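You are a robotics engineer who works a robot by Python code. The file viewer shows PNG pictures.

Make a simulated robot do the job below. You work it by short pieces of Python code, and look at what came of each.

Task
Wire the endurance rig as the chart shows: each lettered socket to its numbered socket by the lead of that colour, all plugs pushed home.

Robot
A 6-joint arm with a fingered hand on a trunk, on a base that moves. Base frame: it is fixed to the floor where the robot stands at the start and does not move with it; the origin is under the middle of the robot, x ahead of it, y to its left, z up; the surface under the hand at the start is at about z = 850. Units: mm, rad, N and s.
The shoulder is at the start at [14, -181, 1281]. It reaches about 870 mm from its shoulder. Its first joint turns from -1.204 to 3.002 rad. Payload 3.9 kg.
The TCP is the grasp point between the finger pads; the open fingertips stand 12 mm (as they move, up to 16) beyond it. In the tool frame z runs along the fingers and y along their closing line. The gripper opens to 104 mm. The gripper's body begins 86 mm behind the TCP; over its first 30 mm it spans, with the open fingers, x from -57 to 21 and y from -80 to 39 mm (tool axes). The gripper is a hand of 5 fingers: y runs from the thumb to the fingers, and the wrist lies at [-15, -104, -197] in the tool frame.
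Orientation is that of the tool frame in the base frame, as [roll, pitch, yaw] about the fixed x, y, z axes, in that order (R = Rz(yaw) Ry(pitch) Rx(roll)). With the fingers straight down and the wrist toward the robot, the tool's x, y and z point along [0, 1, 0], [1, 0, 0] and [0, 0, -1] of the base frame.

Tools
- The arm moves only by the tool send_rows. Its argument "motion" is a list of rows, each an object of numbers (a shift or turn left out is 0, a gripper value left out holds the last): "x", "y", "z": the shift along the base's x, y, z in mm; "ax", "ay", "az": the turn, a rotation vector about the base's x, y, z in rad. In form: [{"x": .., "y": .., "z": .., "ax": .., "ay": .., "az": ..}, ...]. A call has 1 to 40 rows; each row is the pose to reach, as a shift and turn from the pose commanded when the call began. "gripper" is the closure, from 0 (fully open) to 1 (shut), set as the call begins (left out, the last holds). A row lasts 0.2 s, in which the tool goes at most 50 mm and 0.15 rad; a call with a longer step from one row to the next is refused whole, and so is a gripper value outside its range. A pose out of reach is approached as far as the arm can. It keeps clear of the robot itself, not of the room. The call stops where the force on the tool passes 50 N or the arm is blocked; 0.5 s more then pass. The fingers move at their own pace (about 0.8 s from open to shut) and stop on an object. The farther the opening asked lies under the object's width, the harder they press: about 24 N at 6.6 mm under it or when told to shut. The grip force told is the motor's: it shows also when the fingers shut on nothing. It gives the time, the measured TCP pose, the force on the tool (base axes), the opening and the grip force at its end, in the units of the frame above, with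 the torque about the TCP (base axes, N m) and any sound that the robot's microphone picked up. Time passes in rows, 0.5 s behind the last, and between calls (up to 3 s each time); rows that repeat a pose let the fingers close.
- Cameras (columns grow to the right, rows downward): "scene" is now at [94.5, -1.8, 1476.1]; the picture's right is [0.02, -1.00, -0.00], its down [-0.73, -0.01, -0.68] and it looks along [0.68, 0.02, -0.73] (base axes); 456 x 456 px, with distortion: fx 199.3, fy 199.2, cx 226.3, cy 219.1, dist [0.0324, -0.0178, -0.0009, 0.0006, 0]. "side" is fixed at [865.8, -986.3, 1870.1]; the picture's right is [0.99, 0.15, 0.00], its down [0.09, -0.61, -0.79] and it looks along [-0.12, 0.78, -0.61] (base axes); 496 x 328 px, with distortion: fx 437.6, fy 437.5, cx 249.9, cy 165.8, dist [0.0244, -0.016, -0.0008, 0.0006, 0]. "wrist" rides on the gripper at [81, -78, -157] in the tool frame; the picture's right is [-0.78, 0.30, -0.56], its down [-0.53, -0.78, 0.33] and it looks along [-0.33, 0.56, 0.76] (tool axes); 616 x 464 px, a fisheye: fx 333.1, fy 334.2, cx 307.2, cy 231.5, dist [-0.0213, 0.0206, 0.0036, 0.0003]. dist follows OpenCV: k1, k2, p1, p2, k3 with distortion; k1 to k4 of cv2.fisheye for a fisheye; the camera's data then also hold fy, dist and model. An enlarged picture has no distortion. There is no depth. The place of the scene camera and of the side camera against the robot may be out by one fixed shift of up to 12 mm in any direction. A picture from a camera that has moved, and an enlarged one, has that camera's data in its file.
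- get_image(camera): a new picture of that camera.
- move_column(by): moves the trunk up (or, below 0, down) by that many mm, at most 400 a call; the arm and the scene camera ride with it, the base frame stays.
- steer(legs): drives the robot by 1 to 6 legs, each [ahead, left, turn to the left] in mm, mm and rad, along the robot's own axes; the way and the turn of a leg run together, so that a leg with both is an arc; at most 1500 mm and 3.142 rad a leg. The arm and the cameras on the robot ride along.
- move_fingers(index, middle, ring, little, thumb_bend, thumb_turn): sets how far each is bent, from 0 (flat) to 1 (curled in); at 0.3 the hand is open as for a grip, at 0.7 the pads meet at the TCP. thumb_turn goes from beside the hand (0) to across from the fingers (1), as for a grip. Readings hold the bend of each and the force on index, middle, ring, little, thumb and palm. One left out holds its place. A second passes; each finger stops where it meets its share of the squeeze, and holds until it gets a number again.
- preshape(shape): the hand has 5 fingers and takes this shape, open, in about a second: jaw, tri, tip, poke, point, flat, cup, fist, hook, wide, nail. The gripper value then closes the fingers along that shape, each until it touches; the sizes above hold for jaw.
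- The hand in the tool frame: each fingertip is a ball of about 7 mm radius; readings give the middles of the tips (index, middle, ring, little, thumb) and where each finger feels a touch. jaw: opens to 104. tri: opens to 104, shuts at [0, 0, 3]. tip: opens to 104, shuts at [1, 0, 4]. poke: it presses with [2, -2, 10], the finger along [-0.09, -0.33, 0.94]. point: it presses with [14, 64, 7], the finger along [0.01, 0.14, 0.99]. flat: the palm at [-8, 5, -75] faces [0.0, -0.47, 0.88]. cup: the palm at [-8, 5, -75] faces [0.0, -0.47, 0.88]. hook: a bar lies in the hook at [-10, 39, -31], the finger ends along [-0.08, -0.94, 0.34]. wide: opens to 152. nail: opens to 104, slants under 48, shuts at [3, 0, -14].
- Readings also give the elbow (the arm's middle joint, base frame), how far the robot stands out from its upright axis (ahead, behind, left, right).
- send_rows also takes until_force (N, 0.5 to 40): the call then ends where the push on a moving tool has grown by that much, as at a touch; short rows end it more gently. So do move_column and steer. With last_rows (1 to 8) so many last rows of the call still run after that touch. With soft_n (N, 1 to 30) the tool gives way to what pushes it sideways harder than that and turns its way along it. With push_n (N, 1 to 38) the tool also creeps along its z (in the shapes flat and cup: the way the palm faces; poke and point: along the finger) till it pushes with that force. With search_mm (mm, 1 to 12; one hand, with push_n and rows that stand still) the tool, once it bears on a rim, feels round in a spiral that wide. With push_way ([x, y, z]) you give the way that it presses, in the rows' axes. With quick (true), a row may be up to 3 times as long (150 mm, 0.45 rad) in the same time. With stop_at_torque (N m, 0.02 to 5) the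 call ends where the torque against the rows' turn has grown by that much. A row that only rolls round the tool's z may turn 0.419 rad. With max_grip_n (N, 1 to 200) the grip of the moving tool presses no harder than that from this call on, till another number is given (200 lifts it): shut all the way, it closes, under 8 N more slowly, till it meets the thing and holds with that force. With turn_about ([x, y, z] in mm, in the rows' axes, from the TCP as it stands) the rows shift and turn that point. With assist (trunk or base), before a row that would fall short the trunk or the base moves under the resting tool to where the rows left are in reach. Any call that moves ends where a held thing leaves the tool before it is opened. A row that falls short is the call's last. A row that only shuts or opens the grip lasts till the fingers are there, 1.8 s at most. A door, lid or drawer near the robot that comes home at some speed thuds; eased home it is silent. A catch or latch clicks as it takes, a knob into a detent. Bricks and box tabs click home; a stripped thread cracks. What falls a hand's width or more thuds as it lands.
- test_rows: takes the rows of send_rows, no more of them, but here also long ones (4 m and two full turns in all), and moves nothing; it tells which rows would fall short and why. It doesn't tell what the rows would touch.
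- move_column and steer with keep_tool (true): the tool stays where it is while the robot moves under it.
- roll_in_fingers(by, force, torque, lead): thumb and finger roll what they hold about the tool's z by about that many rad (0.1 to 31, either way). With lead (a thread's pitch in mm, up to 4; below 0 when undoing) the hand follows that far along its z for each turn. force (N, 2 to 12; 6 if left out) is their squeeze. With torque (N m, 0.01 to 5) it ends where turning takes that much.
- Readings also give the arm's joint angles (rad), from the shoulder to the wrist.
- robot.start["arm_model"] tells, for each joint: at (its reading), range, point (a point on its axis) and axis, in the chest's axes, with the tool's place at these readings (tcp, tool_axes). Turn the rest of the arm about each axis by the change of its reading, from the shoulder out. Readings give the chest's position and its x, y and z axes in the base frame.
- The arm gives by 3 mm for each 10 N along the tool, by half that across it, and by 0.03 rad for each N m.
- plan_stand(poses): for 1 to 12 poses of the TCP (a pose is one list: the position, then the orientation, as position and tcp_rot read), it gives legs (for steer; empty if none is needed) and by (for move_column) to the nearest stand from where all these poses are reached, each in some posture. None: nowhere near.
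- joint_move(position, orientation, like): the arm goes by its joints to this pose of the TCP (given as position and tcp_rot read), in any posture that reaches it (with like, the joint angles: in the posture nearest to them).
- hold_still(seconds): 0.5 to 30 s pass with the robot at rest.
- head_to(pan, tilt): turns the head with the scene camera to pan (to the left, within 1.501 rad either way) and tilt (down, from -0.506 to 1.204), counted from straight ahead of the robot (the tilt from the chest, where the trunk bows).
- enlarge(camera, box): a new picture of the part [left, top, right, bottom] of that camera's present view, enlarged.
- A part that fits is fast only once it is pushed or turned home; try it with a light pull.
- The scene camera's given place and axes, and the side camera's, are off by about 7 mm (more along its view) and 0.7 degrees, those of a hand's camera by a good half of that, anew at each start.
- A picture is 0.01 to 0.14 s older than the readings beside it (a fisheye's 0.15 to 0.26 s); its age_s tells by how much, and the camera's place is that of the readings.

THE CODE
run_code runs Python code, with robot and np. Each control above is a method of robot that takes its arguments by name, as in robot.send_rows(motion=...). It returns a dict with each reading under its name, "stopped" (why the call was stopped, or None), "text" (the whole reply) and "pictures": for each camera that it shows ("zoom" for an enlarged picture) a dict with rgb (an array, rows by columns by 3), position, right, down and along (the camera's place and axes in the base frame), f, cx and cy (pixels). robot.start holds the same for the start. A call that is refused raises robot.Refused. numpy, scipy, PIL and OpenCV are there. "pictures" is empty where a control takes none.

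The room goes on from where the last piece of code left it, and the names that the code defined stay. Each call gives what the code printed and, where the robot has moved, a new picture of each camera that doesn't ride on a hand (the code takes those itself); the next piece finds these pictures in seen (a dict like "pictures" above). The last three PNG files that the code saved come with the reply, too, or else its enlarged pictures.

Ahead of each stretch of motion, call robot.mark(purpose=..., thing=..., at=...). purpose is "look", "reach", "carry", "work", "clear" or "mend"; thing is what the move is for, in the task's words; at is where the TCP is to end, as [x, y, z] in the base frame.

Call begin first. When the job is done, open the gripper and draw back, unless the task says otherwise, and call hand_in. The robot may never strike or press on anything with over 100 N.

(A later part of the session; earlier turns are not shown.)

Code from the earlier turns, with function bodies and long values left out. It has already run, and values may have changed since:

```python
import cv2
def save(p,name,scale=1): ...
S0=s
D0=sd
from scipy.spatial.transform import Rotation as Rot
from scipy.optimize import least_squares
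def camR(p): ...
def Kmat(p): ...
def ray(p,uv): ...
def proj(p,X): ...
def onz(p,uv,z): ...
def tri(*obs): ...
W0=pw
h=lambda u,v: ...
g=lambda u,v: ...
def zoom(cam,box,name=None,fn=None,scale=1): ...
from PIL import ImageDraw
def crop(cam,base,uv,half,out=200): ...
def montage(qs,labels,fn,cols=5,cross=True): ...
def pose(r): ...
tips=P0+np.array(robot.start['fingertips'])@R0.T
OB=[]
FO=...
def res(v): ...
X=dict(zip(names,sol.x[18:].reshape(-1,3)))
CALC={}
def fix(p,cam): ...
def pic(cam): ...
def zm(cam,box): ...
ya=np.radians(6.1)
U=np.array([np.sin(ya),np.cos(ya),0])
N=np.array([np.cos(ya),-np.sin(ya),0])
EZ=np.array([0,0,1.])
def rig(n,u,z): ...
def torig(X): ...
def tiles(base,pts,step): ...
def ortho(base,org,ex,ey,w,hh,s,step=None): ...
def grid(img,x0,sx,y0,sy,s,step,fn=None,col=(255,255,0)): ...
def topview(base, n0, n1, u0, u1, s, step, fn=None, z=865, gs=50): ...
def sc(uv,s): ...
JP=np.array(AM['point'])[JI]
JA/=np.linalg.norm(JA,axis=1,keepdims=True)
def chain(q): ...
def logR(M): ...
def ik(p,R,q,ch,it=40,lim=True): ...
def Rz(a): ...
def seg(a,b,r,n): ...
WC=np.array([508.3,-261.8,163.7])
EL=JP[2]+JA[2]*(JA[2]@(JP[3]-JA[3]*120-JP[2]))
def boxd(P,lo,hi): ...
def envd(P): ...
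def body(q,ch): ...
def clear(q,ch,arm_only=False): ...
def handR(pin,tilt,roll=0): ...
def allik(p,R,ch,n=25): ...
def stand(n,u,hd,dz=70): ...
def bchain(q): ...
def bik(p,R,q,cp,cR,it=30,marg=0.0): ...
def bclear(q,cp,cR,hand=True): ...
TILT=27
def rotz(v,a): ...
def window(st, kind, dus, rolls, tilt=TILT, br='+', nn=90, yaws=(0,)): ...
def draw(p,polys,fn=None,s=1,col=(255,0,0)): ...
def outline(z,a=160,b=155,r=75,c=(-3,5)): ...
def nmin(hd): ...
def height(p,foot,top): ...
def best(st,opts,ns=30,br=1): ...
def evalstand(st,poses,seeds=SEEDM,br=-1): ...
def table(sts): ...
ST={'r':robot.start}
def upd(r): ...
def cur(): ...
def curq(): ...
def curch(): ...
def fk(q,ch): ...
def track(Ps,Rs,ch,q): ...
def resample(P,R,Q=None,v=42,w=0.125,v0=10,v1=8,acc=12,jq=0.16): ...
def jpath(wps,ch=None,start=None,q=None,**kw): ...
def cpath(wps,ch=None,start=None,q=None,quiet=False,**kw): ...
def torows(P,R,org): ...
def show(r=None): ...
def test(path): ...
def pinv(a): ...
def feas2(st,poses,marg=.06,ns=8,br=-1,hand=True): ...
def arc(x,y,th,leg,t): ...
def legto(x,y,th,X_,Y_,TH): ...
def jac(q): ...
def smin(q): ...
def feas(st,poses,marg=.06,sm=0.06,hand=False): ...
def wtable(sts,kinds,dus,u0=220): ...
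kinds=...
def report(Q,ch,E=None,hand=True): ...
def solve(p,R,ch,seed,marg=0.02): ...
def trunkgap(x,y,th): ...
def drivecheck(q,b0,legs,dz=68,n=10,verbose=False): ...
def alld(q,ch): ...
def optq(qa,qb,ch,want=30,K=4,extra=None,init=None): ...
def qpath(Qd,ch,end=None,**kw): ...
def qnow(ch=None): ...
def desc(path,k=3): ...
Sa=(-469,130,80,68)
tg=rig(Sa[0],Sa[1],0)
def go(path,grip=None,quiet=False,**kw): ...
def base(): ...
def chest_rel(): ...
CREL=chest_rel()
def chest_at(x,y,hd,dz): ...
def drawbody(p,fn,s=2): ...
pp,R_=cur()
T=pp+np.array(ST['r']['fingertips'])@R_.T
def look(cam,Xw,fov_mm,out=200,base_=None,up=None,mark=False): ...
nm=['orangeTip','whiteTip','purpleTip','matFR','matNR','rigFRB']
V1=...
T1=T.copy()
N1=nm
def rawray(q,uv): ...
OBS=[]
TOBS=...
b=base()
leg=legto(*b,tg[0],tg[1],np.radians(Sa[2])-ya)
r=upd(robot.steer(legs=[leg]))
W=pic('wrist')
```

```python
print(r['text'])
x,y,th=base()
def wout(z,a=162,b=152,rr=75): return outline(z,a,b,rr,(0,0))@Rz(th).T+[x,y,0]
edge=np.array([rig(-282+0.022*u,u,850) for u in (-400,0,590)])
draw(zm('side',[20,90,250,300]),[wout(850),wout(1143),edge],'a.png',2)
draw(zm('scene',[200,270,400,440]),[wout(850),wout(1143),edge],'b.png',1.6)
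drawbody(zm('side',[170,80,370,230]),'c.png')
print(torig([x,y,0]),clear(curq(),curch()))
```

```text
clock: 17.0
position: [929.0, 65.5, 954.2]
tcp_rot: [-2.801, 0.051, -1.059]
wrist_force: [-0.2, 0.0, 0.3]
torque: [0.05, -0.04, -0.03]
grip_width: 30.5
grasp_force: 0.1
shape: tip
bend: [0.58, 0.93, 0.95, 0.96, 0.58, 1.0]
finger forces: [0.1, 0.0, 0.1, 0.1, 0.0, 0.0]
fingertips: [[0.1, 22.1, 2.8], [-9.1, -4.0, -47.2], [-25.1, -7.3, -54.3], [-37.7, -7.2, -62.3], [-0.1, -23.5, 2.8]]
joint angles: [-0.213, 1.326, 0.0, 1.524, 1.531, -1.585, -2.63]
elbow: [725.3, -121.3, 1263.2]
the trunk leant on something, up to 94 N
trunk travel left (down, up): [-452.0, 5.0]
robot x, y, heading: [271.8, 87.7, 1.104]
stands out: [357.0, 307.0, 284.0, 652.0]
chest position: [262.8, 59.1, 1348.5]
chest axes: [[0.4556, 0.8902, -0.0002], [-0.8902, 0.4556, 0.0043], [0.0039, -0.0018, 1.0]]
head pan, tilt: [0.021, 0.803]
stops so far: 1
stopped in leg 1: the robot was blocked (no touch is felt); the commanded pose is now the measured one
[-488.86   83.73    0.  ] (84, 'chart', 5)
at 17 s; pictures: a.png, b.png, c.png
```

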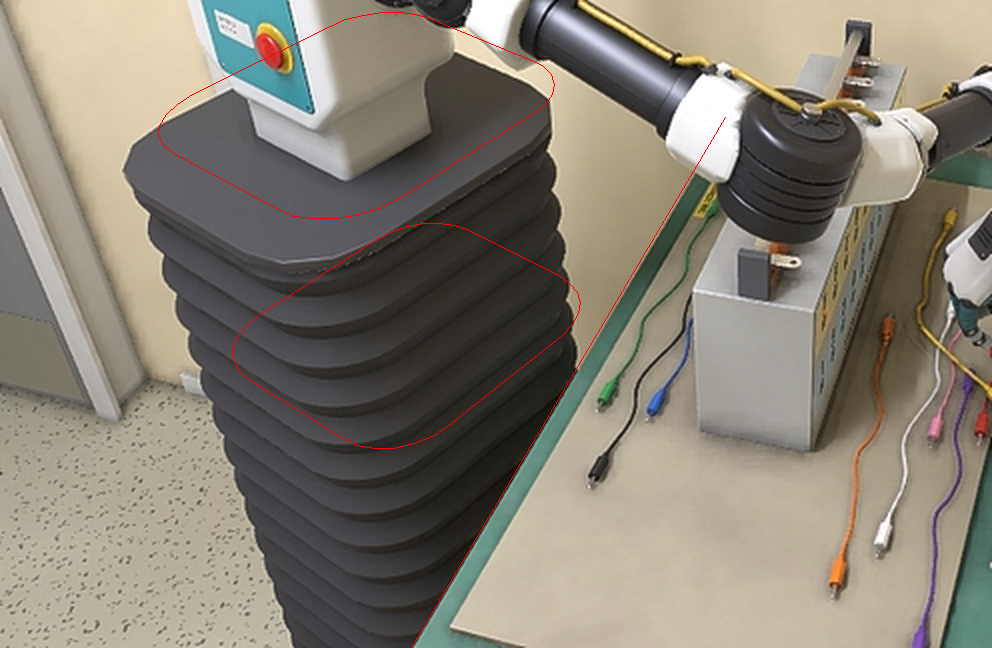

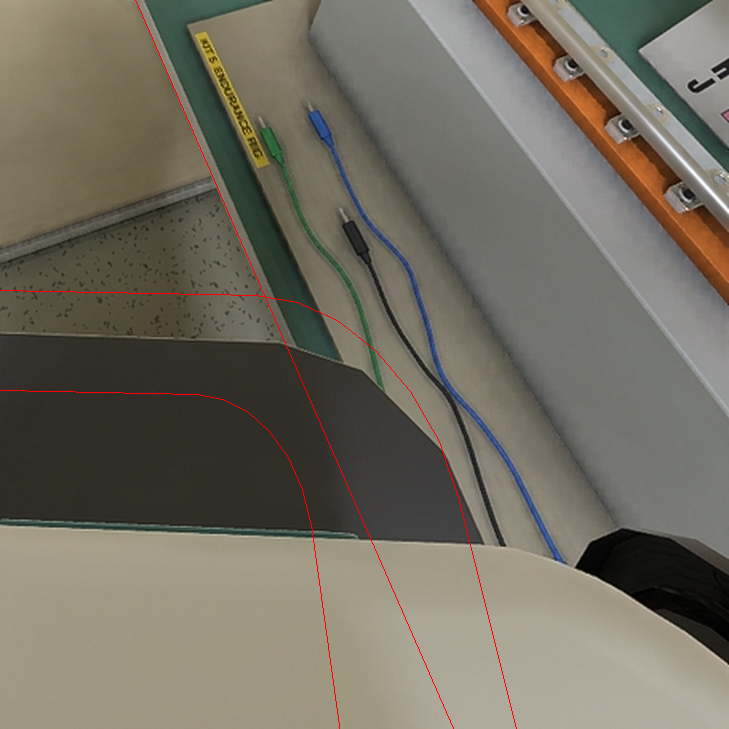

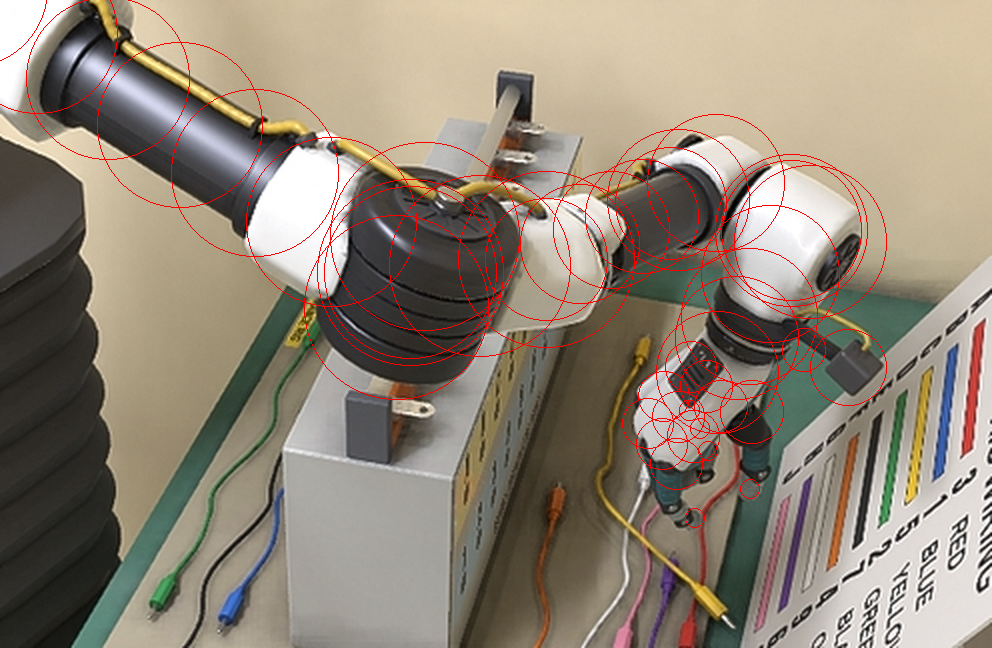

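```python
def trunkgap(x,y,th):
    Q=torig([x,y,0]); dist=(-282+0.022*Q[1])-Q[0]; hh=th+ya+0.022
    box=max(170*np.cos(hh),-215*np.cos(hh))+162*abs(np.sin(hh))
    return dist-max(209,box),min(0.361*(x-50)+0.933*(y+387),640-0.118*x-y)-284
print(trunkgap(*base()))
LINKS={1:seg(JP[1],EL,42,7),2:seg(EL-JA[2]*22,EL+JA[2]*22,54,2)+seg(EL,JP[3],48,3),3:seg(JP[3],WC-JA[3]*60,31,6)+seg(WC-JA[3]*45,WC,43,2),
       4:seg(JP[4],JP[4]+JA[4]*12,45,2)+seg(JP[4],JP[4]+JA[5]*70,42,3)}
LP={k:(np.array([a for a,_ in v]),np.array([r for _,r in v])) for k,v in LINKS.items()}
kinds={'lo':kinds['lo'],'up':kinds['up'],
'pick-U n60':lambda u:[(rig(60,u,866),handR(-U,TILT,r)) for r in (0,7,-7)],
'pick-U n90':kinds['pick-U n90'],
'pick-U n115':lambda u:[(rig(115,u,866),handR(pinv(a),TILT,r)) for r,a in ((0,-90),(7,-90),(7,-82))],
'pick-U n145':lambda u:[(rig(145,u,866),handR(pinv(a),TILT,r)) for r,a in ((0,-90),(7,-90),(7,-82),(10,-78))],
'pick-135':kinds['pick-135'],'pick-N n75':kinds['pick-N n75'],'high':kinds['high']}
wtable([(-499,90,68),(-499,80,68),(-499,70,68)],kinds,np.arange(-200,451,50))
```

```text
(np.float64(-0.5345500799023455), 236.22759999999994)
                               -200 -150 -100  -50    0   50  100  150  200  250  300  350  400  450
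(-499, 90, 68)    lo              .    .    .    .    .    .    .    .    .    .  49*  49   49   49 
(-499, 90, 68)    up              .    .    .    .    .    .    .    .    .    .    .  62*  78   73 
(-499, 90, 68)    pick-U n60      .    .  49*  48*  70   62   41*  -7*    .    .    .    .    .    .
(-499, 90, 68)    pick-U n90    26*  25*  48   46   69   69   19* -15*    .    .    .    .    .    .
(-499, 90, 68)    pick-U n115   29   27   26   62   61   47*   1*    .    .    .    .    .    .    .
(-499, 90, 68)    pick-U n145   27*  26*  37*  53*  52*  34*  -6*    .    .    .    .    .    .    .
(-499, 90, 68)    pick-135        .  32   31   29   47   45   44   40    5*    .    .    .    .    .
(-499, 90, 68)    pick-N n75      .    .    .    .    .    .    .    .  63*  61   53   37     .    .
(-499, 90, 68)    high            .    .    .    .    .    .    .    .    .    .    . 142*  82* 175 
(-499, 80, 68)    lo              .    .    .    .    .    .    .    .  49*  49   49   49   40*  31*
(-499, 80, 68)    up              .    .    .    .    .    .    .    .    .  68*  78   73   64   62 
(-499, 80, 68)    pick-U n60    50*  72   68   58   41*  -9*    .    .    .    .    .    .    .    .
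(-499, 80, 68)    pick-U n90    48   47   70   68   18* -19*    .    .    .    .    .    .    .    .
(-499, 80, 68)    pick-U n115   51   62   61   43*   0*    .    .    .    .    .    .    .    .    .
(-499, 80, 68)    pick-U n145   38*  54*  53*  30*  -8*    . -20*    .    .    .    .    .    .    .
(-499, 80, 68)    pick-135      50   49   47   46   44   38    4*  -9     .    .    .    .    .    .
(-499, 80, 68)    pick-N n75      .    .    .    .    .    .  64   61   48   36   20*   2*    .    .
(-499, 80, 68)    high            .    .    .    .    .    .    .    .    . 142*  82* 126  184  193 
(-499, 70, 68)    lo              .    .    .    .    .    .  49*  49   49   49   33*  23*  19*  24*
(-499, 70, 68)    up              .    .    .    .    .    .    .  64*  78   73   64   55   53*  52 
(-499, 70, 68)    pick-U n60    57   45   24* -16*    .    .    .    .    .    .    .    .    .    .
(-499, 70, 68)    pick-U n90    68   42*   6*    .    .    .    .    .    .    .    .    .    .    .
(-499, 70, 68)    pick-U n115   51*  23* -11*    .    .    .    .    .    .    .    .    .    .    .
(-499, 70, 68)    pick-U n145   44*  11* -19*    .    . -24*    .    .    .    .    .    .    .    .
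(-499, 70, 68)    pick-135      48   46   45   23*  -4* -20  -14     .    .    .    .    .    .    .
(-499, 70, 68)    pick-N n75    68   68   68   66   64   50   27   14*   3*  -5* -14*    .    .    .
(-499, 70, 68)    high            .    .    .    .    .    .    . 142*  86* 116   84   77  149  174*
at 17 s; pictures: none, as the robot has not moved
```

```python
D=pic('side'); pp,R_=cur(); T=pp+np.array(ST['r']['fingertips'])@R_.T
X['redTip']=rig(160.2,50.8,864.7); X['pinkTip']=rig(113,32,864.7); X['yelTip']=rig(191.4,102.7,858.6)
for i,l in enumerate('ABCDEFGHJ'): X[l]=rig(0,36+48*i,1004); X[str(i+1)]=rig(0,36+48*i,921)
nm=['A','B','C','1','2','redTip','pinkTip','yelTip','blackTip','rigFRB']
V2=[look('wrist',X[k],40,200,W) for k in nm]; N2=nm
nm2=['A','1','redTip','pinkTip','yelTip']
V3=[look('side',X[k],40,200,D) for k in nm2]; N3=nm2
montage(V2+V3,nm+nm2,'a.png')
q=look('wrist',X['B'],30,500,W,up=EZ); save(q,'b.png')
```

```text
at 17 s; pictures: a.png, b.png
```

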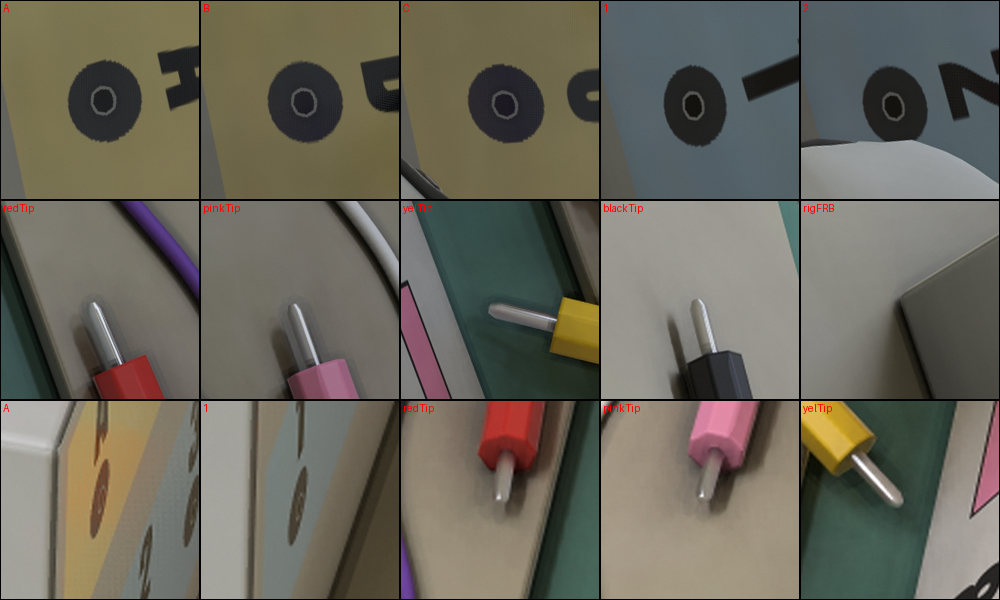

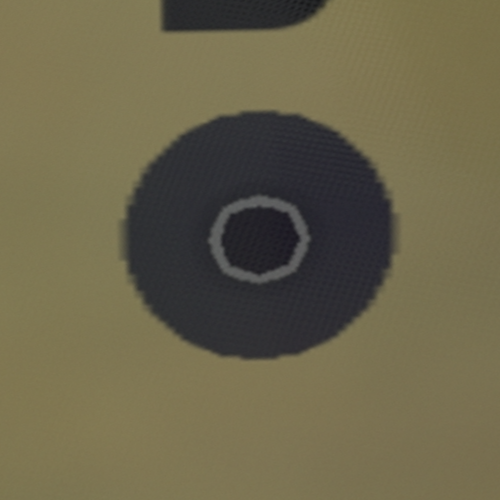

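```python
for q,n_,uv in zip(V2,N2,[(104,101),(104.5,102),(105,104.5),(94,105.5),(93.5,106),(92,102),(92,104),(89,109),(97,99),(99,99)]): OBS.append((n_,)+rawray(q,uv)+(2,))
for q,n_,uv in zip(V3,N3,[(100,98),(98,106),(101,100),(103,99),(101,104)]): OBS.append((n_,)+rawray(q,uv)+(2,))
SOCK={l:(i,1) for i,l in enumerate('ABCDEFGHJ')}; SOCK.update({str(i+1):(i,0) for i in range(9)})
G=np.array([0.,0.,36.,48.,921.,1004.])  # n0, dyaw, u0, pitch, zlo, zup
def sock(l,G_=None):
    G_=G if G_ is None else G_; i,up_=SOCK[l]; u=G_[2]+G_[3]*i; return rig(G_[0]+G_[1]*(u-228),u,G_[4+up_])
def bundle(verbose=True):
    global G
    names=sorted(set(o[0] for o in OBS if o[0] not in SOCK)); cams=['scene','side','wrist']; views=sorted(set(o[5] for o in OBS if o[1]=='wrist'))
    def unpack(v): return v[:18].reshape(3,6),v[18:24],dict(zip(views,v[24:24+6*len(views)].reshape(-1,6))),dict(zip(names,v[24+6*len(views):].reshape(-1,3)))
    def err(Xw,cam,d,c,Rc,Cc,dv=None):
        k=Cc[cams.index(cam)]; d2=Rc.T@(d+np.cross(k[3:],d)); c2=c+Rc.T@k[:3]
        if dv is not None: c2=c2+dv[:3]; d2=d2+np.cross(dv[3:],d2)
        return np.cross(Xw-c2,d2/np.linalg.norm(d2))
    def res(v):
        Cc,G_,DV,Xs=unpack(v); o=[]
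        for n_,cam,d,c,Rc,vw in OBS:
            s=1.2 if n_.startswith(('rig','mat')) else (0.2 if n_ in SOCK and cam=='wrist' else 0.5)
            o+=list(err(sock(n_,G_) if n_ in SOCK else Xs[n_],cam,d,c,Rc,Cc,DV[vw] if cam=='wrist' else None)/s)
        for Xw,cam,d,c,Rc in TOBS: o+=list(err(Xw,cam,d,c,Rc,Cc)/1.5)
        for j,(sp,sr) in enumerate(((9,.008),(9,.008),(3,.006))): o+=list(Cc[j,:3]/sp)+list(Cc[j,3:]/sr)
        for dv in DV.values(): o+=list(dv[:3]/0.5)+list(dv[3:]/0.0015)
        zm_=Xs['matNR'][2]; zt=Xs['orangeTip'][2]
        o+=[(Xs['matFR'][2]-zm_)/.7,(Xs['rigNRB'][2]-zm_)/1.5,(Xs['rigFRB'][2]-zm_)/1.5,(Xs['rigNLT'][2]-Xs['rigNRT'][2]),(Xs['rigFRT'][2]-Xs['rigNRT'][2]),(Xs['chartTL'][2]-Xs['chartTR'][2])]
        o+=[(Xs[k][2]-zt)/.7 for k in ('blackTip','purpleTip','greenLTip','whiteTip','redTip','pinkTip')]
        o+=[G_[1]/.003,(G_[3]-48)/.1]
        return np.array(o)
    v0=np.r_[np.array([np.r_[CALC[c][0],CALC[c][1]] for c in cams]).ravel(),G,np.zeros(6*len(views)),np.array([X[n_] for n_ in names]).ravel()]
    sol=least_squares(res,v0,x_scale='jac'); Cc,G,DV,Xs=unpack(sol.x); X.update(Xs)
    for j,c in enumerate(cams): CALC[c]=(Cc[j,:3].copy(),Cc[j,3:].copy())
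    if verbose:
        cov=np.sqrt(np.diag(np.linalg.inv(sol.jac.T@sol.jac)))
        print('cost',sol.cost,'n',len(sol.fun)); print('G',G.round(4).tolist(),'+-',cov[18:24].round(3).tolist())
        for j,c in enumerate(cams): print(c,Cc[j,:3],np.degrees(Cc[j,3:]),'+-',cov[6*j:6*j+3])
        for k,dv in DV.items(): print('view',k,dv[:3],np.degrees(dv[3:]))
        print({k:torig(X[k]).round(1).tolist() for k in ('orangeTip','yelTip','matFR','rigFRB','rigFRT','redTip')})
        print('worst',[(OBS[i][0],OBS[i][1],OBS[i][5],round(e,1)) for i,e in sorted(enumerate(np.linalg.norm(sol.fun[:3*len(OBS)].reshape(-1,3),axis=1)),key=lambda a:-a[1])[:5]])
bundle()
```

```text
cost 14.383871490014442 n 257
G [-0.1318, 0.0002, 36.0179, 47.9727, 920.2474, 1005.46] +- [0.896, 0.003, 0.681, 0.088, 0.924, 0.869]
scene [ -1.56  12.78 -11.82] [-0.13 -0.18 -0.28] +- [2.26 1.7  1.6 ]
side [-7.04  0.9   5.63] [ 0.24  0.13 -0.23] +- [2.73 1.87 2.11]
wrist [0.82 2.88 4.86] [-0.02 -0.1  -0.06] +- [0.83 0.79 0.88]
view 0 [-0.18 -0.04 -0.06] [ 0.01  0.04 -0.01]
view 1 [-0.05  0.1  -0.03] [-0.    0.02 -0.  ]
view 2 [ 0.04 -0.09 -0.11] [-0.    0.    0.02]
{'orangeTip': [60.9, -171.5, 866.5], 'yelTip': [192.0, 103.1, 858.7], 'matFR': [158.1, -297.7, 860.4], 'rigFRB': [-0.7, -0.3, 861.5], 'rigFRT': [-0.2, -0.6, 1049.9], 'redTip': [160.7, 50.4, 866.6]}
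worst [('rigNRB', 'scene', 0, np.float64(0.8)), ('matNR', 'scene', 0, np.float64(0.7)), ('matNR', 'wrist', 1, np.float64(0.7)), ('rigFRB', 'wrist', 1, np.float64(0.7)), ('rigNRB', 'wrist', 0, np.float64(0.7))]
at 17 s; pictures: none, as the robot has not moved
```

```python
W=pic('wrist'); D=pic('side')
def plugwire(c,d,rollv=EZ):
    """wire frame of a plug: c = middle of the body, d = pin direction"""
    d=np.array(d,float)/np.linalg.norm(d); a=np.cross(d,rollv); a/=np.linalg.norm(a); b=np.cross(a,d)
    ring=lambda s,r_:np.array([c+d*s+r_*(np.cos(t)*a+np.sin(t)*b) for t in np.radians(np.arange(22.5,400,45))])
    return [ring(13,7.04),ring(-13,7.04),ring(-21,2.6),np.array([c+d*13,c+d*27])]
yd=(X['yelTip']-rig(154.9,128.1,873.9)); yd/=np.linalg.norm(yd); yc=X['yelTip']-27*yd
qa=look('wrist',yc,70,420,W); qb=look('side',yc,70,420,D)
for q in (qa,qb): q['rgb']=np.array(draw(q,plugwire(yc,yd)))
montage([qa,qb],['w','s'],'a.png',2); print(torig(yc),np.array([N,U,EZ])@yd)
for tl in (12,):
  for az in (-35,-43):
    Ry=handR(pinv(az),tl); res_=[]
    for hd in (72,75,80,85,90):
      for n in (-500,-520):
        for u in (40,60,80,100,120,140,160,180,200):
            Sx=(round(n),u,hd,68); c,q=feas(Sx,[(rig(170,117,870),Ry),(rig(170,117,905),Ry)],sm=0.02)
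            if c.min()>-99: res_.append((min(c[0]/3.5,smin(q[1])[0]*100),Sx,int(c[0]),smin(q).round(2).tolist()))
    res_.sort(reverse=True); print(tl,az); [print('   ',r_[1:]) for r_ in res_[:5]]
```

```text
[170.82 117.39 867.38] [ 0.79 -0.53 -0.32]
12 -35
    ((-500, 100, 85, 68), 31, [0.15, 0.08])
    ((-500, 60, 90, 68), 42, [0.14, 0.07])
    ((-500, 40, 90, 68), 19, [0.14, 0.11])
12 -43
    ((-500, 60, 90, 68), 30, [0.13, 0.1])
    ((-500, 160, 80, 68), 26, [0.14, 0.09])
    ((-500, 120, 85, 68), 41, [0.14, 0.08])
    ((-500, 80, 90, 68), 50, [0.13, 0.06])
    ((-500, 100, 85, 68), 21, [0.14, 0.11])
at 17 s; pictures: a.png
```

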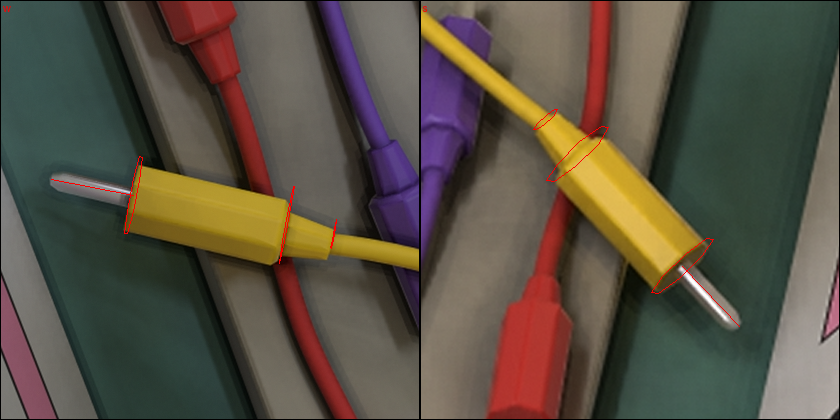

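```python
PIN=np.array([0.3,-0.3,3.5])   # pinch point in tool frame
def tcp_for(c,R): return c-R@PIN
Ry=handR(pinv(-40),11,0)
yg=yc+yd*0.5+EZ*0.8
for dz in (30,40,50):
  pre=(tcp_for(yg+EZ*dz,Ry),Ry)
  for Sx in ((-500,112,85),(-501,70,90),(-500,150,81)):
    tg=rig(Sx[0],Sx[1],0); b=base(); leg=legto(*b,tg[0],tg[1],np.radians(Sx[2])-ya); o=[]
    for t in np.linspace(0,1,5):
        bb=arc(*b,leg,t); c=chest_at(*bb,68); q=solve(*pre,c,curq()); o.append('None' if q is None else '%d/%.2f/g%d'%(clear(q,c,True)[0],smin(q)[0],trunkgap(*bb)[0]))
    q=solve(tcp_for(yg,Ry),Ry,c,curq())
    print(dz,Sx,o,'grasp',clear(q,c,True),smin(q))
```

```text
30 (-500, 112, 85) ['None', 'None', 'None', '38/0.14/g7', '69/0.09/g11'] grasp (41, 'bar', 2) [0.14]
30 (-501, 70, 90) ['None', 'None', 'None', '45/0.13/g9', '69/0.09/g11'] grasp (48, 'bar', 2) [0.13]
30 (-500, 150, 81) ['None', 'None', 'None', '33/0.14/g7', '69/0.09/g12'] grasp (35, 'bar', 2) [0.14]
40 (-500, 112, 85) ['None', 'None', 'None', '55/0.13/g7', '74/0.05/g11'] grasp (41, 'bar', 2) [0.14]
40 (-501, 70, 90) ['None', 'None', 'None', '63/0.12/g9', '74/0.05/g11'] grasp (48, 'bar', 2) [0.13]
40 (-500, 150, 81) ['None', 'None', 'None', '49/0.13/g7', '74/0.06/g12'] grasp (35, 'bar', 2) [0.14]
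50 (-500, 112, 85) ['None', 'None', 'None', '74/0.11/g7', 'None'] grasp (41, 'bar', 2) [0.14]
50 (-501, 70, 90) ['None', 'None', 'None', '79/0.11/g9', 'None'] grasp (48, 'bar', 2) [0.13]
50 (-500, 150, 81) ['None', 'None', 'None', '68/0.12/g7', 'None'] grasp (35, 'bar', 2) [0.14]
at 17 s; pictures: none, as the robot has not moved
```

```python
def plan_drive(Sx):
    tg=rig(Sx[0],Sx[1],0); b=base(); leg=legto(*b,tg[0],tg[1],np.radians(Sx[2])-ya)
    g_=[round(trunkgap(*arc(*b,leg,t))[0]) for t in np.linspace(0,1,7)]
    print('leg',np.round(leg,3).tolist(),'gaps',g_,drivecheck(curq(),b,[leg],n=20)); return leg
def drive(leg,**kw):
    r=upd(robot.steer(legs=[leg] if np.ndim(leg)==1 else leg,**kw)); show(); x,y,th=base(); print('stand',torig([x,y,0])[:2].round(0),round(np.degrees(th+ya),1),'gap',np.round(trunkgap(x,y,th)))
    if 'leant' in r['text']: print(r['text'])
    return r
leg=plan_drive((-503,88,87))
r=drive(leg)
ch=curch(); pre=(tcp_for(yg+EZ*30,Ry),Ry); q1=solve(*pre,ch,curq()); print(q1,smin(q1))
pa=qpath(optq(qnow(),q1,ch),ch,end=pre); desc(pa); test(pa)
q2=solve(tcp_for(yg,Ry),Ry,ch,q1); print(q2,clear(q2,ch,True))
```

```text
leg [1.293, 14.769, 0.308] gaps [-1, 2, 4, 7, 9, 11, 14] ((33, 'rig', 5, np.float64(1.0)), -1, 232)
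t=18.6 rig [107.6 331.3 954.7] F(n,u,z) [-0.  -0.5  0. ] w 30.5 g 0.2 q [-0.21  1.33  1.52  1.53 -1.59 -2.63] stop: None
stand [-504.   87.] 86.5 gap [ 15. 233.]
[-0.51  1.3   1.2   1.5  -1.67 -2.86] [0.11]
rows 9 arm 69 chart@8 | hand 34 rig@0 | marg 0.14 j5@8 | smin 0.10@6 | dq 0.06 | err 0.000 | q [-0.51  1.3   1.2   1.5  -1.67 -2.86]
   0 [108. 331. 955.] pin az -27 el -28
   3 [132. 260. 935.] pin az -32 el -24
   6 [161. 150. 916.] pin az -39 el -17
   8 [170. 118. 901.] pin az -40 el -16
every row is in reach
fingertips at the last pose, as now bent (base frame): [[914.0, 36.0, 899.0], [919.0, 67.0, 947.0], [909.0, 82.0, 952.0], [901.0, 92.0, 956.0], [946.0, 67.0, 900.0]]
[-0.3   1.13  1.07  1.25 -1.76 -2.93] (27, 'bar', 2)
at 19 s; pictures: scene, side
```

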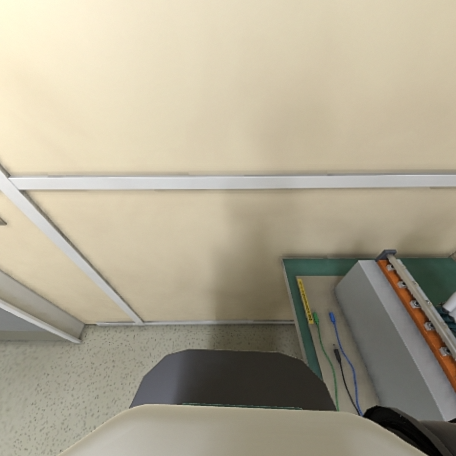

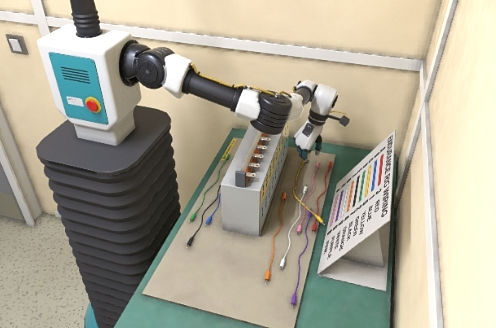

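```python
from scipy import ndimage as ndi
def sockview(l,b,s=8,half=14):
    c=sock(l); q=look(b['cam'],c,2.9*half,400,b)
    img=ortho(q,c-U*half+EZ*half,U,-EZ,2*half,2*half,s); return q,img
def findsock(l,b,s=8,half=14):
    c=sock(l); uv=proj(b,c); H,Wd=b['rgb'].shape[:2]
    if not(15<uv[0]<Wd-15 and 15<uv[1]<H-15): return None
    q,img=sockview(l,b,s,half); gI=ndi.gaussian_filter(img.astype(float).mean(2),1.0)
    yy,xx=np.mgrid[:gI.shape[0],:gI.shape[1]]; cx=cy=half*s; ok=False
    for it in range(3):
        rr=np.hypot(xx-cx,yy-cy)/s; th=(np.median(gI[(rr>4)&(rr<6)])+np.median(gI[(rr>9.5)&(rr<10.5)]))/2
        an=np.linspace(0,2*np.pi,72,endpoint=False); rs=np.arange(4.5,11.5,0.05); Pts=[]
        for a in an:
            v=ndi.map_coordinates(gI,[cy+rs*s*np.sin(a),cx+rs*s*np.cos(a)],order=1); k=np.argmax(v>th)
            if k>0: Pts.append([cx+rs[k]*s*np.cos(a),cy+rs[k]*s*np.sin(a)])
        if len(Pts)<30: return None
        Pts=np.array(Pts); so=least_squares(lambda v:np.hypot(*(Pts-v[:2]).T)-v[2],[cx,cy,8*s],loss='cauchy',f_scale=0.15*s); cx,cy,R_=so.x
    inl=(np.abs(so.fun)<0.3*s).sum()
    if inl<50 or abs(R_/s-8)>0.5: return None
    Xw=c+U*(cx/s-half)-EZ*(cy/s-half); return dict(l=l,X=Xw,q=q,uv=proj(q,Xw),r=R_/s,inl=inl,img=img)
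VIEW=[3]
def survey(ls=SOCK,add=True,b=None):
    b=b or pic('wrist'); out={}
    for l in ls:
        f=findsock(l,b)
        if f:
            out[l]=f; d=torig(f['X'])-torig(sock(l)); print(l,'du %.2f dz %.2f r %.2f inl %d'%(d[1],d[2],f['r'],f['inl']),end=' | ')
            if add: OBS.append((l,)+rawray(f['q'],f['uv'])+(VIEW[0],))
    print(); VIEW[0]+=1; return out
W=pic('wrist'); o=survey(b=W); save(W,'a.png',1.2)
r=go(pa,grip=0.76); print(r['fingertips'],cur()[0]-pre[0],r['chest position'])
W=pic('wrist'); o=survey(b=W); bundle()
W=pic('wrist'); D=pic('side'); pp,R_=cur(); T=pp+np.array(ST['r']['fingertips'])@R_.T
qa=look('wrist',yc+EZ*10,100,450,W); qb=look('side',yc+EZ*15,100,450,D)
for q in (qa,qb): q['rgb']=np.array(draw(q,plugwire(yc,yd)+[T[0],T[4]]))
montage([qa,qb],['w','s'],'b.png',2)
```

```text
D du -3.20 dz -0.85 r 8.28 inl 72 | E du -2.90 dz -0.72 r 8.27 inl 72 | F du -2.40 dz -0.51 r 8.29 inl 72 | 3 du -3.67 dz -1.80 r 8.23 inl 72 | 4 du -3.09 dz -1.65 r 8.28 inl 72 | 5 du -2.62 dz -1.49 r 8.28 inl 72 | 9 du -0.59 dz -0.87 r 8.24 inl 72 | 
t=20.7 rig [171.2 117.4 898.4] F(n,u,z) [-0.6  0.3  0. ] w 22.0 g 0.0 q [-0.55  1.32  1.22  1.53 -1.64 -2.85] stop: None
[[0.5, 18.8, 3.9], [-9.1, -4.0, -47.2], [-25.1, -7.3, -54.3], [-37.7, -7.2, -62.3], [0.9, -20.7, 3.9]] [ 0.89 -0.25 -3.  ] [258.5, 62.0, 1348.3]
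A du 0.95 dz -0.05 r 8.16 inl 72 | B du 0.88 dz 0.05 r 8.15 inl 72 | C du 0.90 dz 0.11 r 8.15 inl 72 | 1 du 0.98 dz -0.04 r 8.16 inl 72 | 
cost 23.328819598215794 n 302
G [0.972, 0.0025, 36.1704, 47.9043, 919.8129, 1004.7897] +- [0.659, 0.002, 0.542, 0.073, 0.785, 0.765]
scene [ -1.53  12.1  -11.12] [-0.17 -0.18 -0.23] +- [2.11 1.66 1.51]
side [-8.09  1.66  6.56] [ 0.25  0.2  -0.2 ] +- [2.64 1.83 2.02]
wrist [0.53 3.54 6.03] [ 0.05 -0.11  0.02] +- [0.77 0.65 0.76]
view 0 [-0.23 -0.   -0.06] [ 0.02  0.06 -0.02]
view 1 [0.07 0.16 0.14] [ 0.02  0.   -0.01]
view 2 [ 0.25 -0.45  0.02] [-0.   -0.01  0.05]
view 3 [-0.47  0.94 -0.33] [-0.02  0.02 -0.13]
view 4 [ 0.11 -0.68  0.21] [-0.03  0.03  0.1 ]
{'orangeTip': [61.2, -171.5, 866.1], 'yelTip': [192.4, 103.0, 858.4], 'matFR': [158.0, -297.6, 860.0], 'rigFRB': [-0.2, -0.3, 860.9], 'rigFRT': [0.2, -0.8, 1049.4], 'redTip': [161.0, 50.4, 866.2]}
worst [('A', 'wrist', 2, np.float64(1.0)), ('rigNRB', 'scene', 0, np.float64(0.8)), ('matNR', 'wrist', 1, np.float64(0.7)), ('F', 'wrist', 3, np.float64(0.7)), ('E', 'wrist', 3, np.float64(0.7))]
at 21 s; pictures: scene, side, a.png, b.png
```

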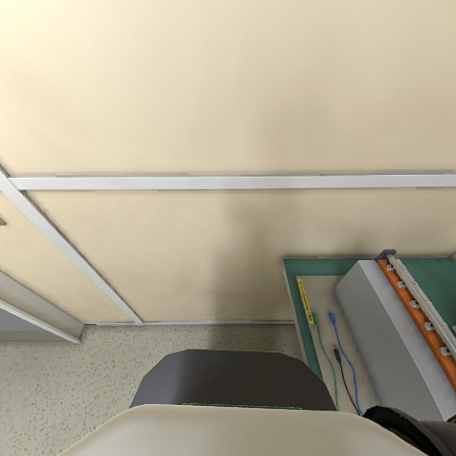

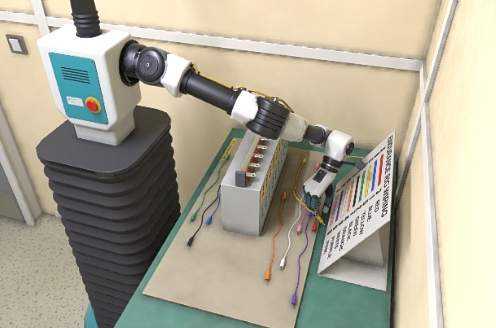

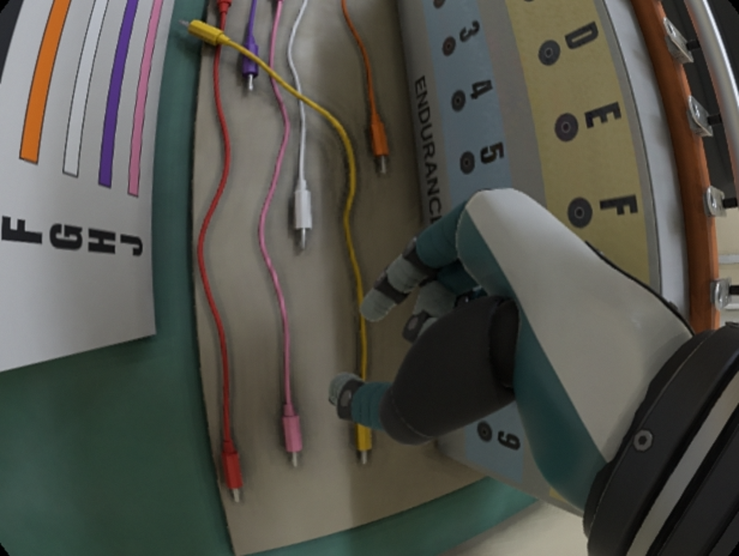

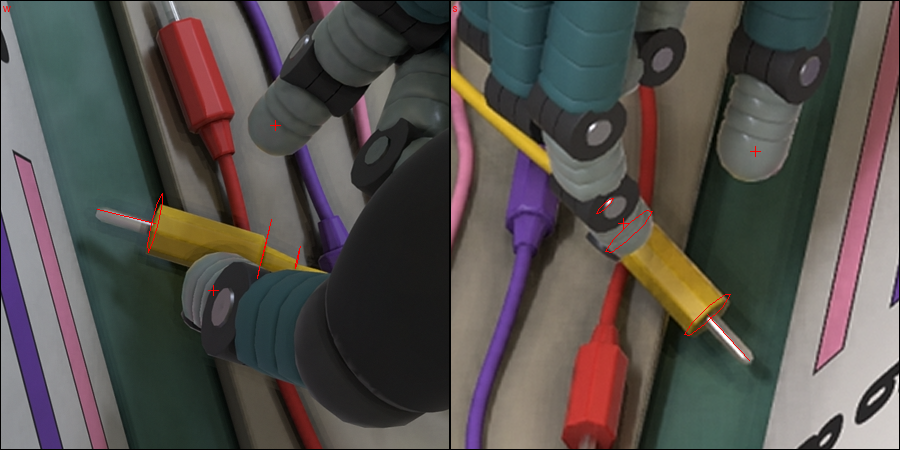

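```python
yc=X['yelTip']-27*yd; yg=yc+yd*0.5+EZ*0.8
print(np.degrees(Rot.from_matrix(cur()[1]@Ry.T).as_rotvec()))
pa=cpath([(tcp_for(yg,Ry)+EZ*1,Ry)],v=8,v0=5,v1=3)
r=go(pa,until_force=3); print(cur()[0]-tcp_for(yg,Ry),r['finger forces'],r['chest position'])
def tipsw():
    pp,R_=cur(); return pp+np.array(ST['r']['fingertips'])@R_.T
def two(c,polys=(),fov=80,fn='a.png',out=400,cams=('wrist','side')):
    qs=[]
    for cam in cams:
        q=look(cam,c,fov,out); q['clean']=q['rgb']; q['rgb']=np.array(draw(q,list(polys))); qs.append(q)
    montage(qs,cams,fn,len(qs)); return qs
T=tipsw(); print(torig(T[[0,4]])); two(yc,plugwire(yc,yd)+[T[0],T[4]]);
```

```text
[-0.02  0.1   0.25]
rows 5 arm 28 bar@4 | hand 20 chart@4 | marg 0.07 j5@4 | smin 0.11@0 | dq 0.06 | err 0.000 | q [-0.3   1.13  1.07  1.25 -1.76 -2.93]
t=22.6 rig [169.5 117.8 876.3] F(n,u,z) [ 0.5 -0.  -0.4] w 24.5 g 0.0 q [-0.39  1.18  1.14  1.34 -1.73 -2.89] stop: stopped in row 4: the force on the tool changed by as much as was asked; the commanded pose now lies on the row's line, as far along as the tool got
[-1.05  0.55  5.23] [0.4, 0.1, 0.0, 0.1, 0.0, 0.0] [258.5, 62.0, 1348.3]
[[158.46 102.54 872.61]
 [184.03 132.65 872.59]]
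at 23 s; pictures: scene, side, a.png
```

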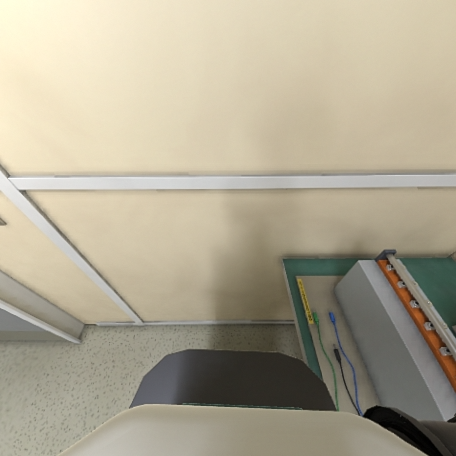

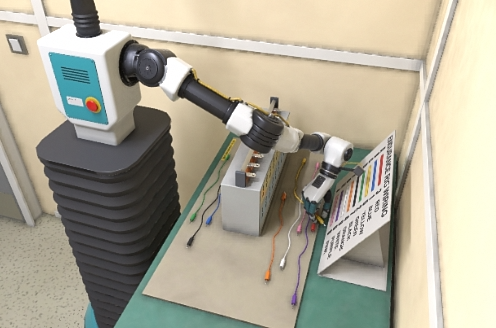

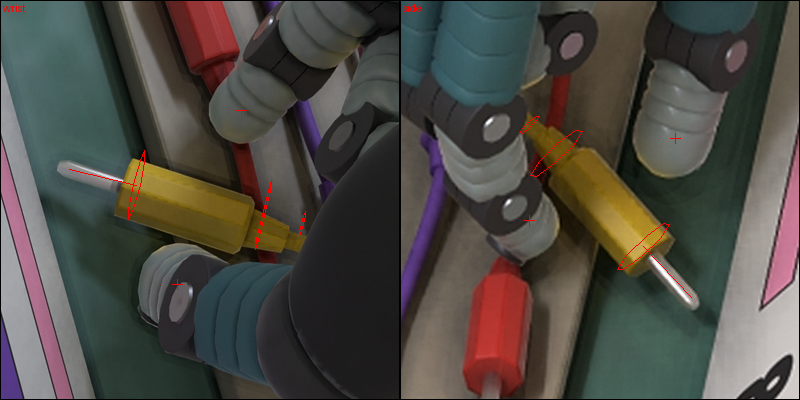

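```python
yc2=yc+yd*2.6; yg=yc2+yd*1.5+EZ*2.0
pa=cpath([(tcp_for(yg,Ry),Ry)],v=3,v0=2,v1=2,quiet=True)
r=go(pa,grip=0.83,until_force=4); T=tipsw(); print(torig(T[[0,4]]),torig(yc2),r['finger forces'])
def still(n=2,**kw):
    r=upd(robot.send_rows(motion=[{}]*n,**kw)); show(r); return r
two(yc2,plugwire(yc2,yd)+[T[0],T[4]]);
```

```text
t=24.0 rig [174.  117.6 871.5] F(n,u,z) [-1.   0.5  0. ] w 13.6 g 0.1 q [-0.34  1.15  1.09  1.28 -1.74 -2.91] stop: stopped in row 3: the held thing left the tool; the commanded pose is now the measured one
[[164.54 105.39 867.11]
 [185.69 132.82 867.18]] [173.22 115.85 866.22] [0.0, 0.1, 0.0, 0.1, 0.1, 0.0]
at 24 s; pictures: scene, side, a.png
```

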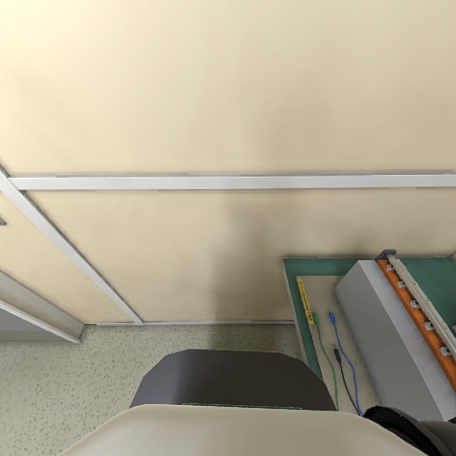

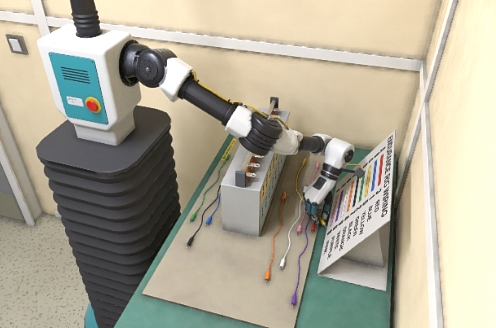

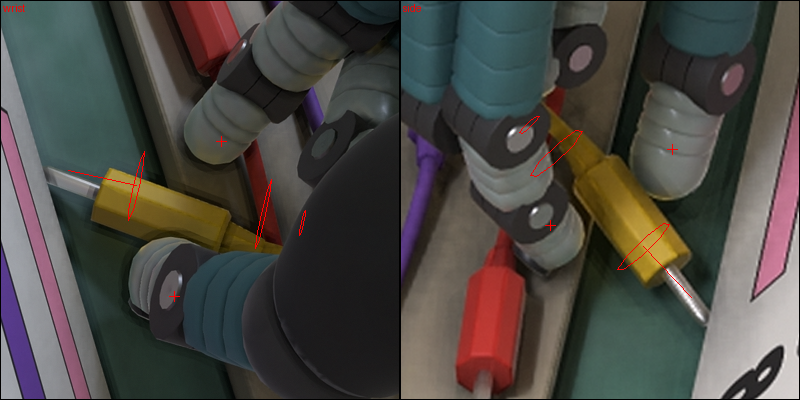

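```python
print(r['text'])
two(rig(150,130,880),[],220,'a.png',500);
QQ=two(yc2+yd*5,[],70,'b.png',420);
```

```text
clock: 24.0
position: [934.5, 50.9, 871.5]
tcp_rot: [-3.139, -0.197, -0.811]
wrist_force: [-0.9, 0.6, 0.0]
torque: [-0.01, 0.01, 0.01]
grip_width: 13.6
grasp_force: 0.1
shape: tip
bend: [0.63, 0.93, 0.95, 0.96, 0.66, 1.0]
finger forces: [0.0, 0.1, 0.0, 0.1, 0.1, 0.0]
fingertips: [[-0.2, 15.4, 4.4], [-8.9, -3.9, -47.6], [-25.1, -7.3, -54.3], [-37.7, -7.2, -62.3], [-1.8, -19.2, 4.1]]
joint angles: [-0.337, 1.148, 0.0, 1.093, 1.281, -1.742, -2.913]
elbow: [733.2, 8.9, 1208.8]
joints allow a turn about the tool's z of: [1.571, -0.175]
trunk travel left (down, up): [-452.0, 5.0]
robot x, y, heading: [256.9, 92.2, 1.402]
stands out: [284.0, 307.0, 284.0, 745.0]
chest position: [258.3, 61.9, 1348.3]
chest axes: [[0.1648, 0.9863, 0.0005], [-0.9863, 0.1648, 0.0045], [0.0044, -0.0013, 1.0]]
head pan, tilt: [0.021, 0.803]
stops so far: 1
stopped in row 3: the held thing left the tool; the commanded pose is now the measured one
at 24 s; pictures: a.png, b.png
```

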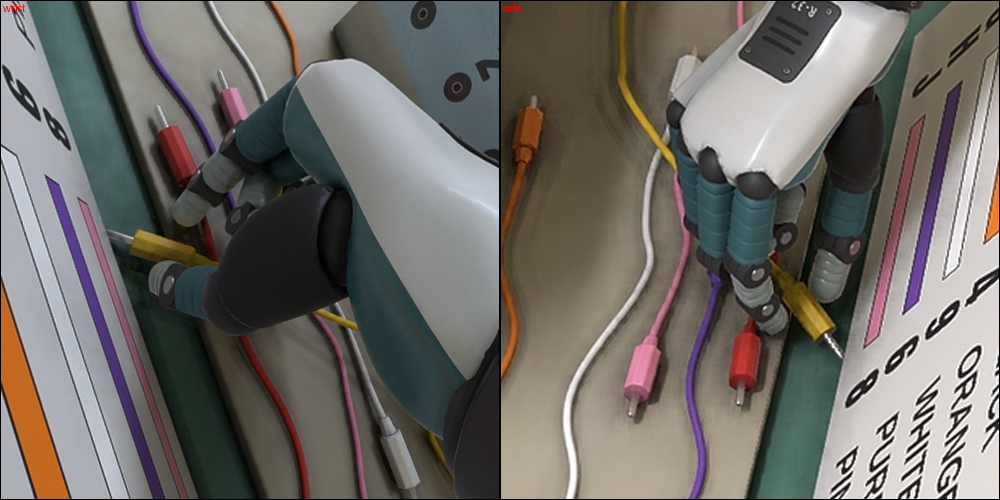

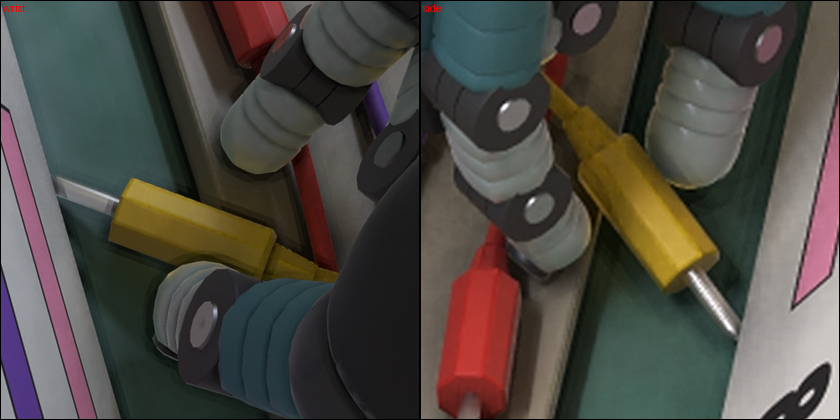

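```python
F_,e1=tri((QQ[0],(121,209)),(QQ[1],(273,272))); B_,e2=tri((QQ[0],(266,260)),(QQ[1],(185,153)))
print(torig(F_),e1,torig(B_),e2,np.linalg.norm(F_-B_),np.array([N,U,EZ])@(F_-B_)/np.linalg.norm(F_-B_))
I_,e=tri((QQ[0],(257,137)),(QQ[1],(131,233))); Th_,e3=tri((QQ[0],(196,307)),(QQ[1],(272,144))); pp,R_=cur()
print('visual tips',torig(I_),e,torig(Th_),e3,R_.T@(I_-pp),R_.T@(Th_-pp))
print('mat edge',[torig(onz(QQ[0],uv,860)) for uv in ((150,20),(212,210))],[torig(onz(QQ[1],uv,860)) for uv in ((128,400),(210,30))])
```

```text
[189.33 107.98 857.77] [0.2, 0.2] [171.28 124.06 866.3 ] [0.1, 0.1] 25.631710684507425 [ 0.7  -0.63 -0.33]
visual tips [164.97 103.21 866.13] [0.1, 0.1] [185.82 128.44 867.13] [0.5, 0.5] [ 1.32 16.79  5.69] [  1.07 -15.94   4.71]
mat edge [array([173.88,  76.57, 860.  ]), array([174.59, 112.43, 860.  ])] [array([169.55,  70.77, 860.  ]), array([171.34, 161.63, 860.  ])]
at 24 s; pictures: none, as the robot has not moved
```

```python
yd=(F_-B_)/np.linalg.norm(F_-B_); T=tipsw(); mid=(T[0]+T[4]+I_+Th_)/4; tgt=F_-yd*19; d=tgt-mid; d[2]=-1.2; print(torig(tgt),torig(mid),d)
r=upd(robot.send_rows(motion=[dict(x=d[0]*k,y=d[1]*k,z=d[2]*k) for k in (.6,1)])); show()
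r=still(4,gripper=1.0,max_grip_n=12); print(r['fingertips'],r['finger forces']); print([l for l in r['text'].split('\n') if 'touch' in l or 'feel' in l])
QQ=two(tgt,[],70,'b.png',420);
```

```text
[175.95 119.9  864.09] [175.25 117.47 866.89] [ 0.95  2.34 -1.2 ]
t=25.2 rig [175.  118.3 870.7] F(n,u,z) [-0.1 -0.4  1.8] w 15.5 g 0.0 q [-0.3   1.13  1.07  1.25 -1.76 -2.92] stop: None
t=26.8 rig [175.5 118.6 870.7] F(n,u,z) [ 1.5 -0.6  2.3] w 3.1 g 12.4 q [-0.3   1.13  1.07  1.25 -1.76 -2.93] stop: None
[[0.7, 8.5, 4.3], [-8.7, -3.3, -55.9], [-24.7, -7.0, -62.8], [-36.1, -6.7, -69.2], [0.1, -9.8, 3.3]] [11.2, 0.0, 0.0, 0.0, 12.4, 0.0]
['touch: [[0.1, 5.0, 5.9], -, -, -, [-1.9, -6.4, 5.2]]']
at 27 s; pictures: scene, side, b.png
```

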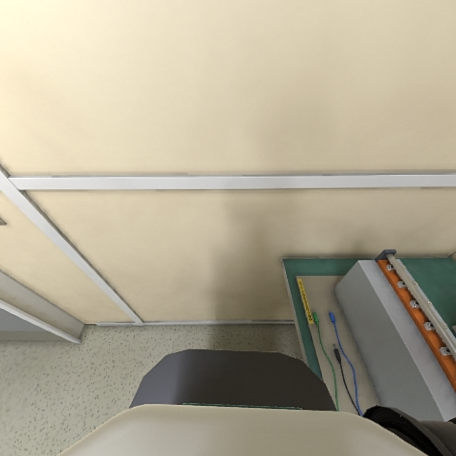

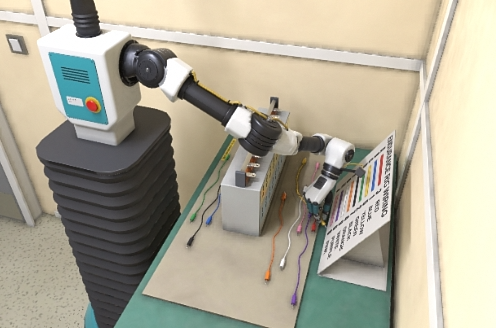

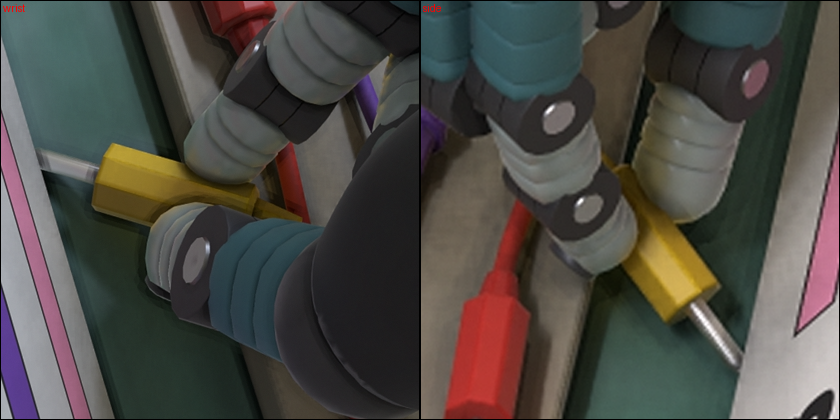

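```python
robot.mark(purpose='carry',thing='yellow lead',at=sock('5').round(0).tolist())
pp,R_=cur(); yh=yd*[1,1,0]; yh/=np.linalg.norm(yh)
pa=cpath([(pp-yd*8+EZ*2,R_),(pp-yh*14+EZ*22+U*12,R_)],v=12,v0=5,v1=6)
r=go(pa); print(r['fingertips'],r['finger forces']); print([l for l in r['text'].split('\n') if 'touch' in l])
pp,R_=cur(); QQ=two(pp+R_@np.array([5,0,8]),[],70,'b.png',420);
```

```text
rows 5 arm 20 bar@0 | hand 16 chart@0 | marg 0.08 j5@1 | smin 0.13@0 | dq 0.05 | err 0.000 | q [-0.31  1.18  1.15  1.31 -1.8  -2.85]
t=28.9 rig [161.3 140.5 894.7] F(n,u,z) [ 0.3  0.3 -1.1] w 2.8 g 11.8 q [-0.4   1.24  1.22  1.4  -1.74 -2.81] stop: None
[[0.7, 8.5, 4.3], [-8.4, -2.2, -57.2], [-24.6, -4.7, -66.1], [-36.5, -6.4, -69.8], [0.1, -9.8, 3.3]] [10.2, 0.0, 0.0, 0.0, 11.2, 0.0]
['touch: [[-0.1, 5.2, 5.9], -, -, -, [-0.8, -4.5, 5.0]]']
at 29 s; pictures: scene, side, b.png
```

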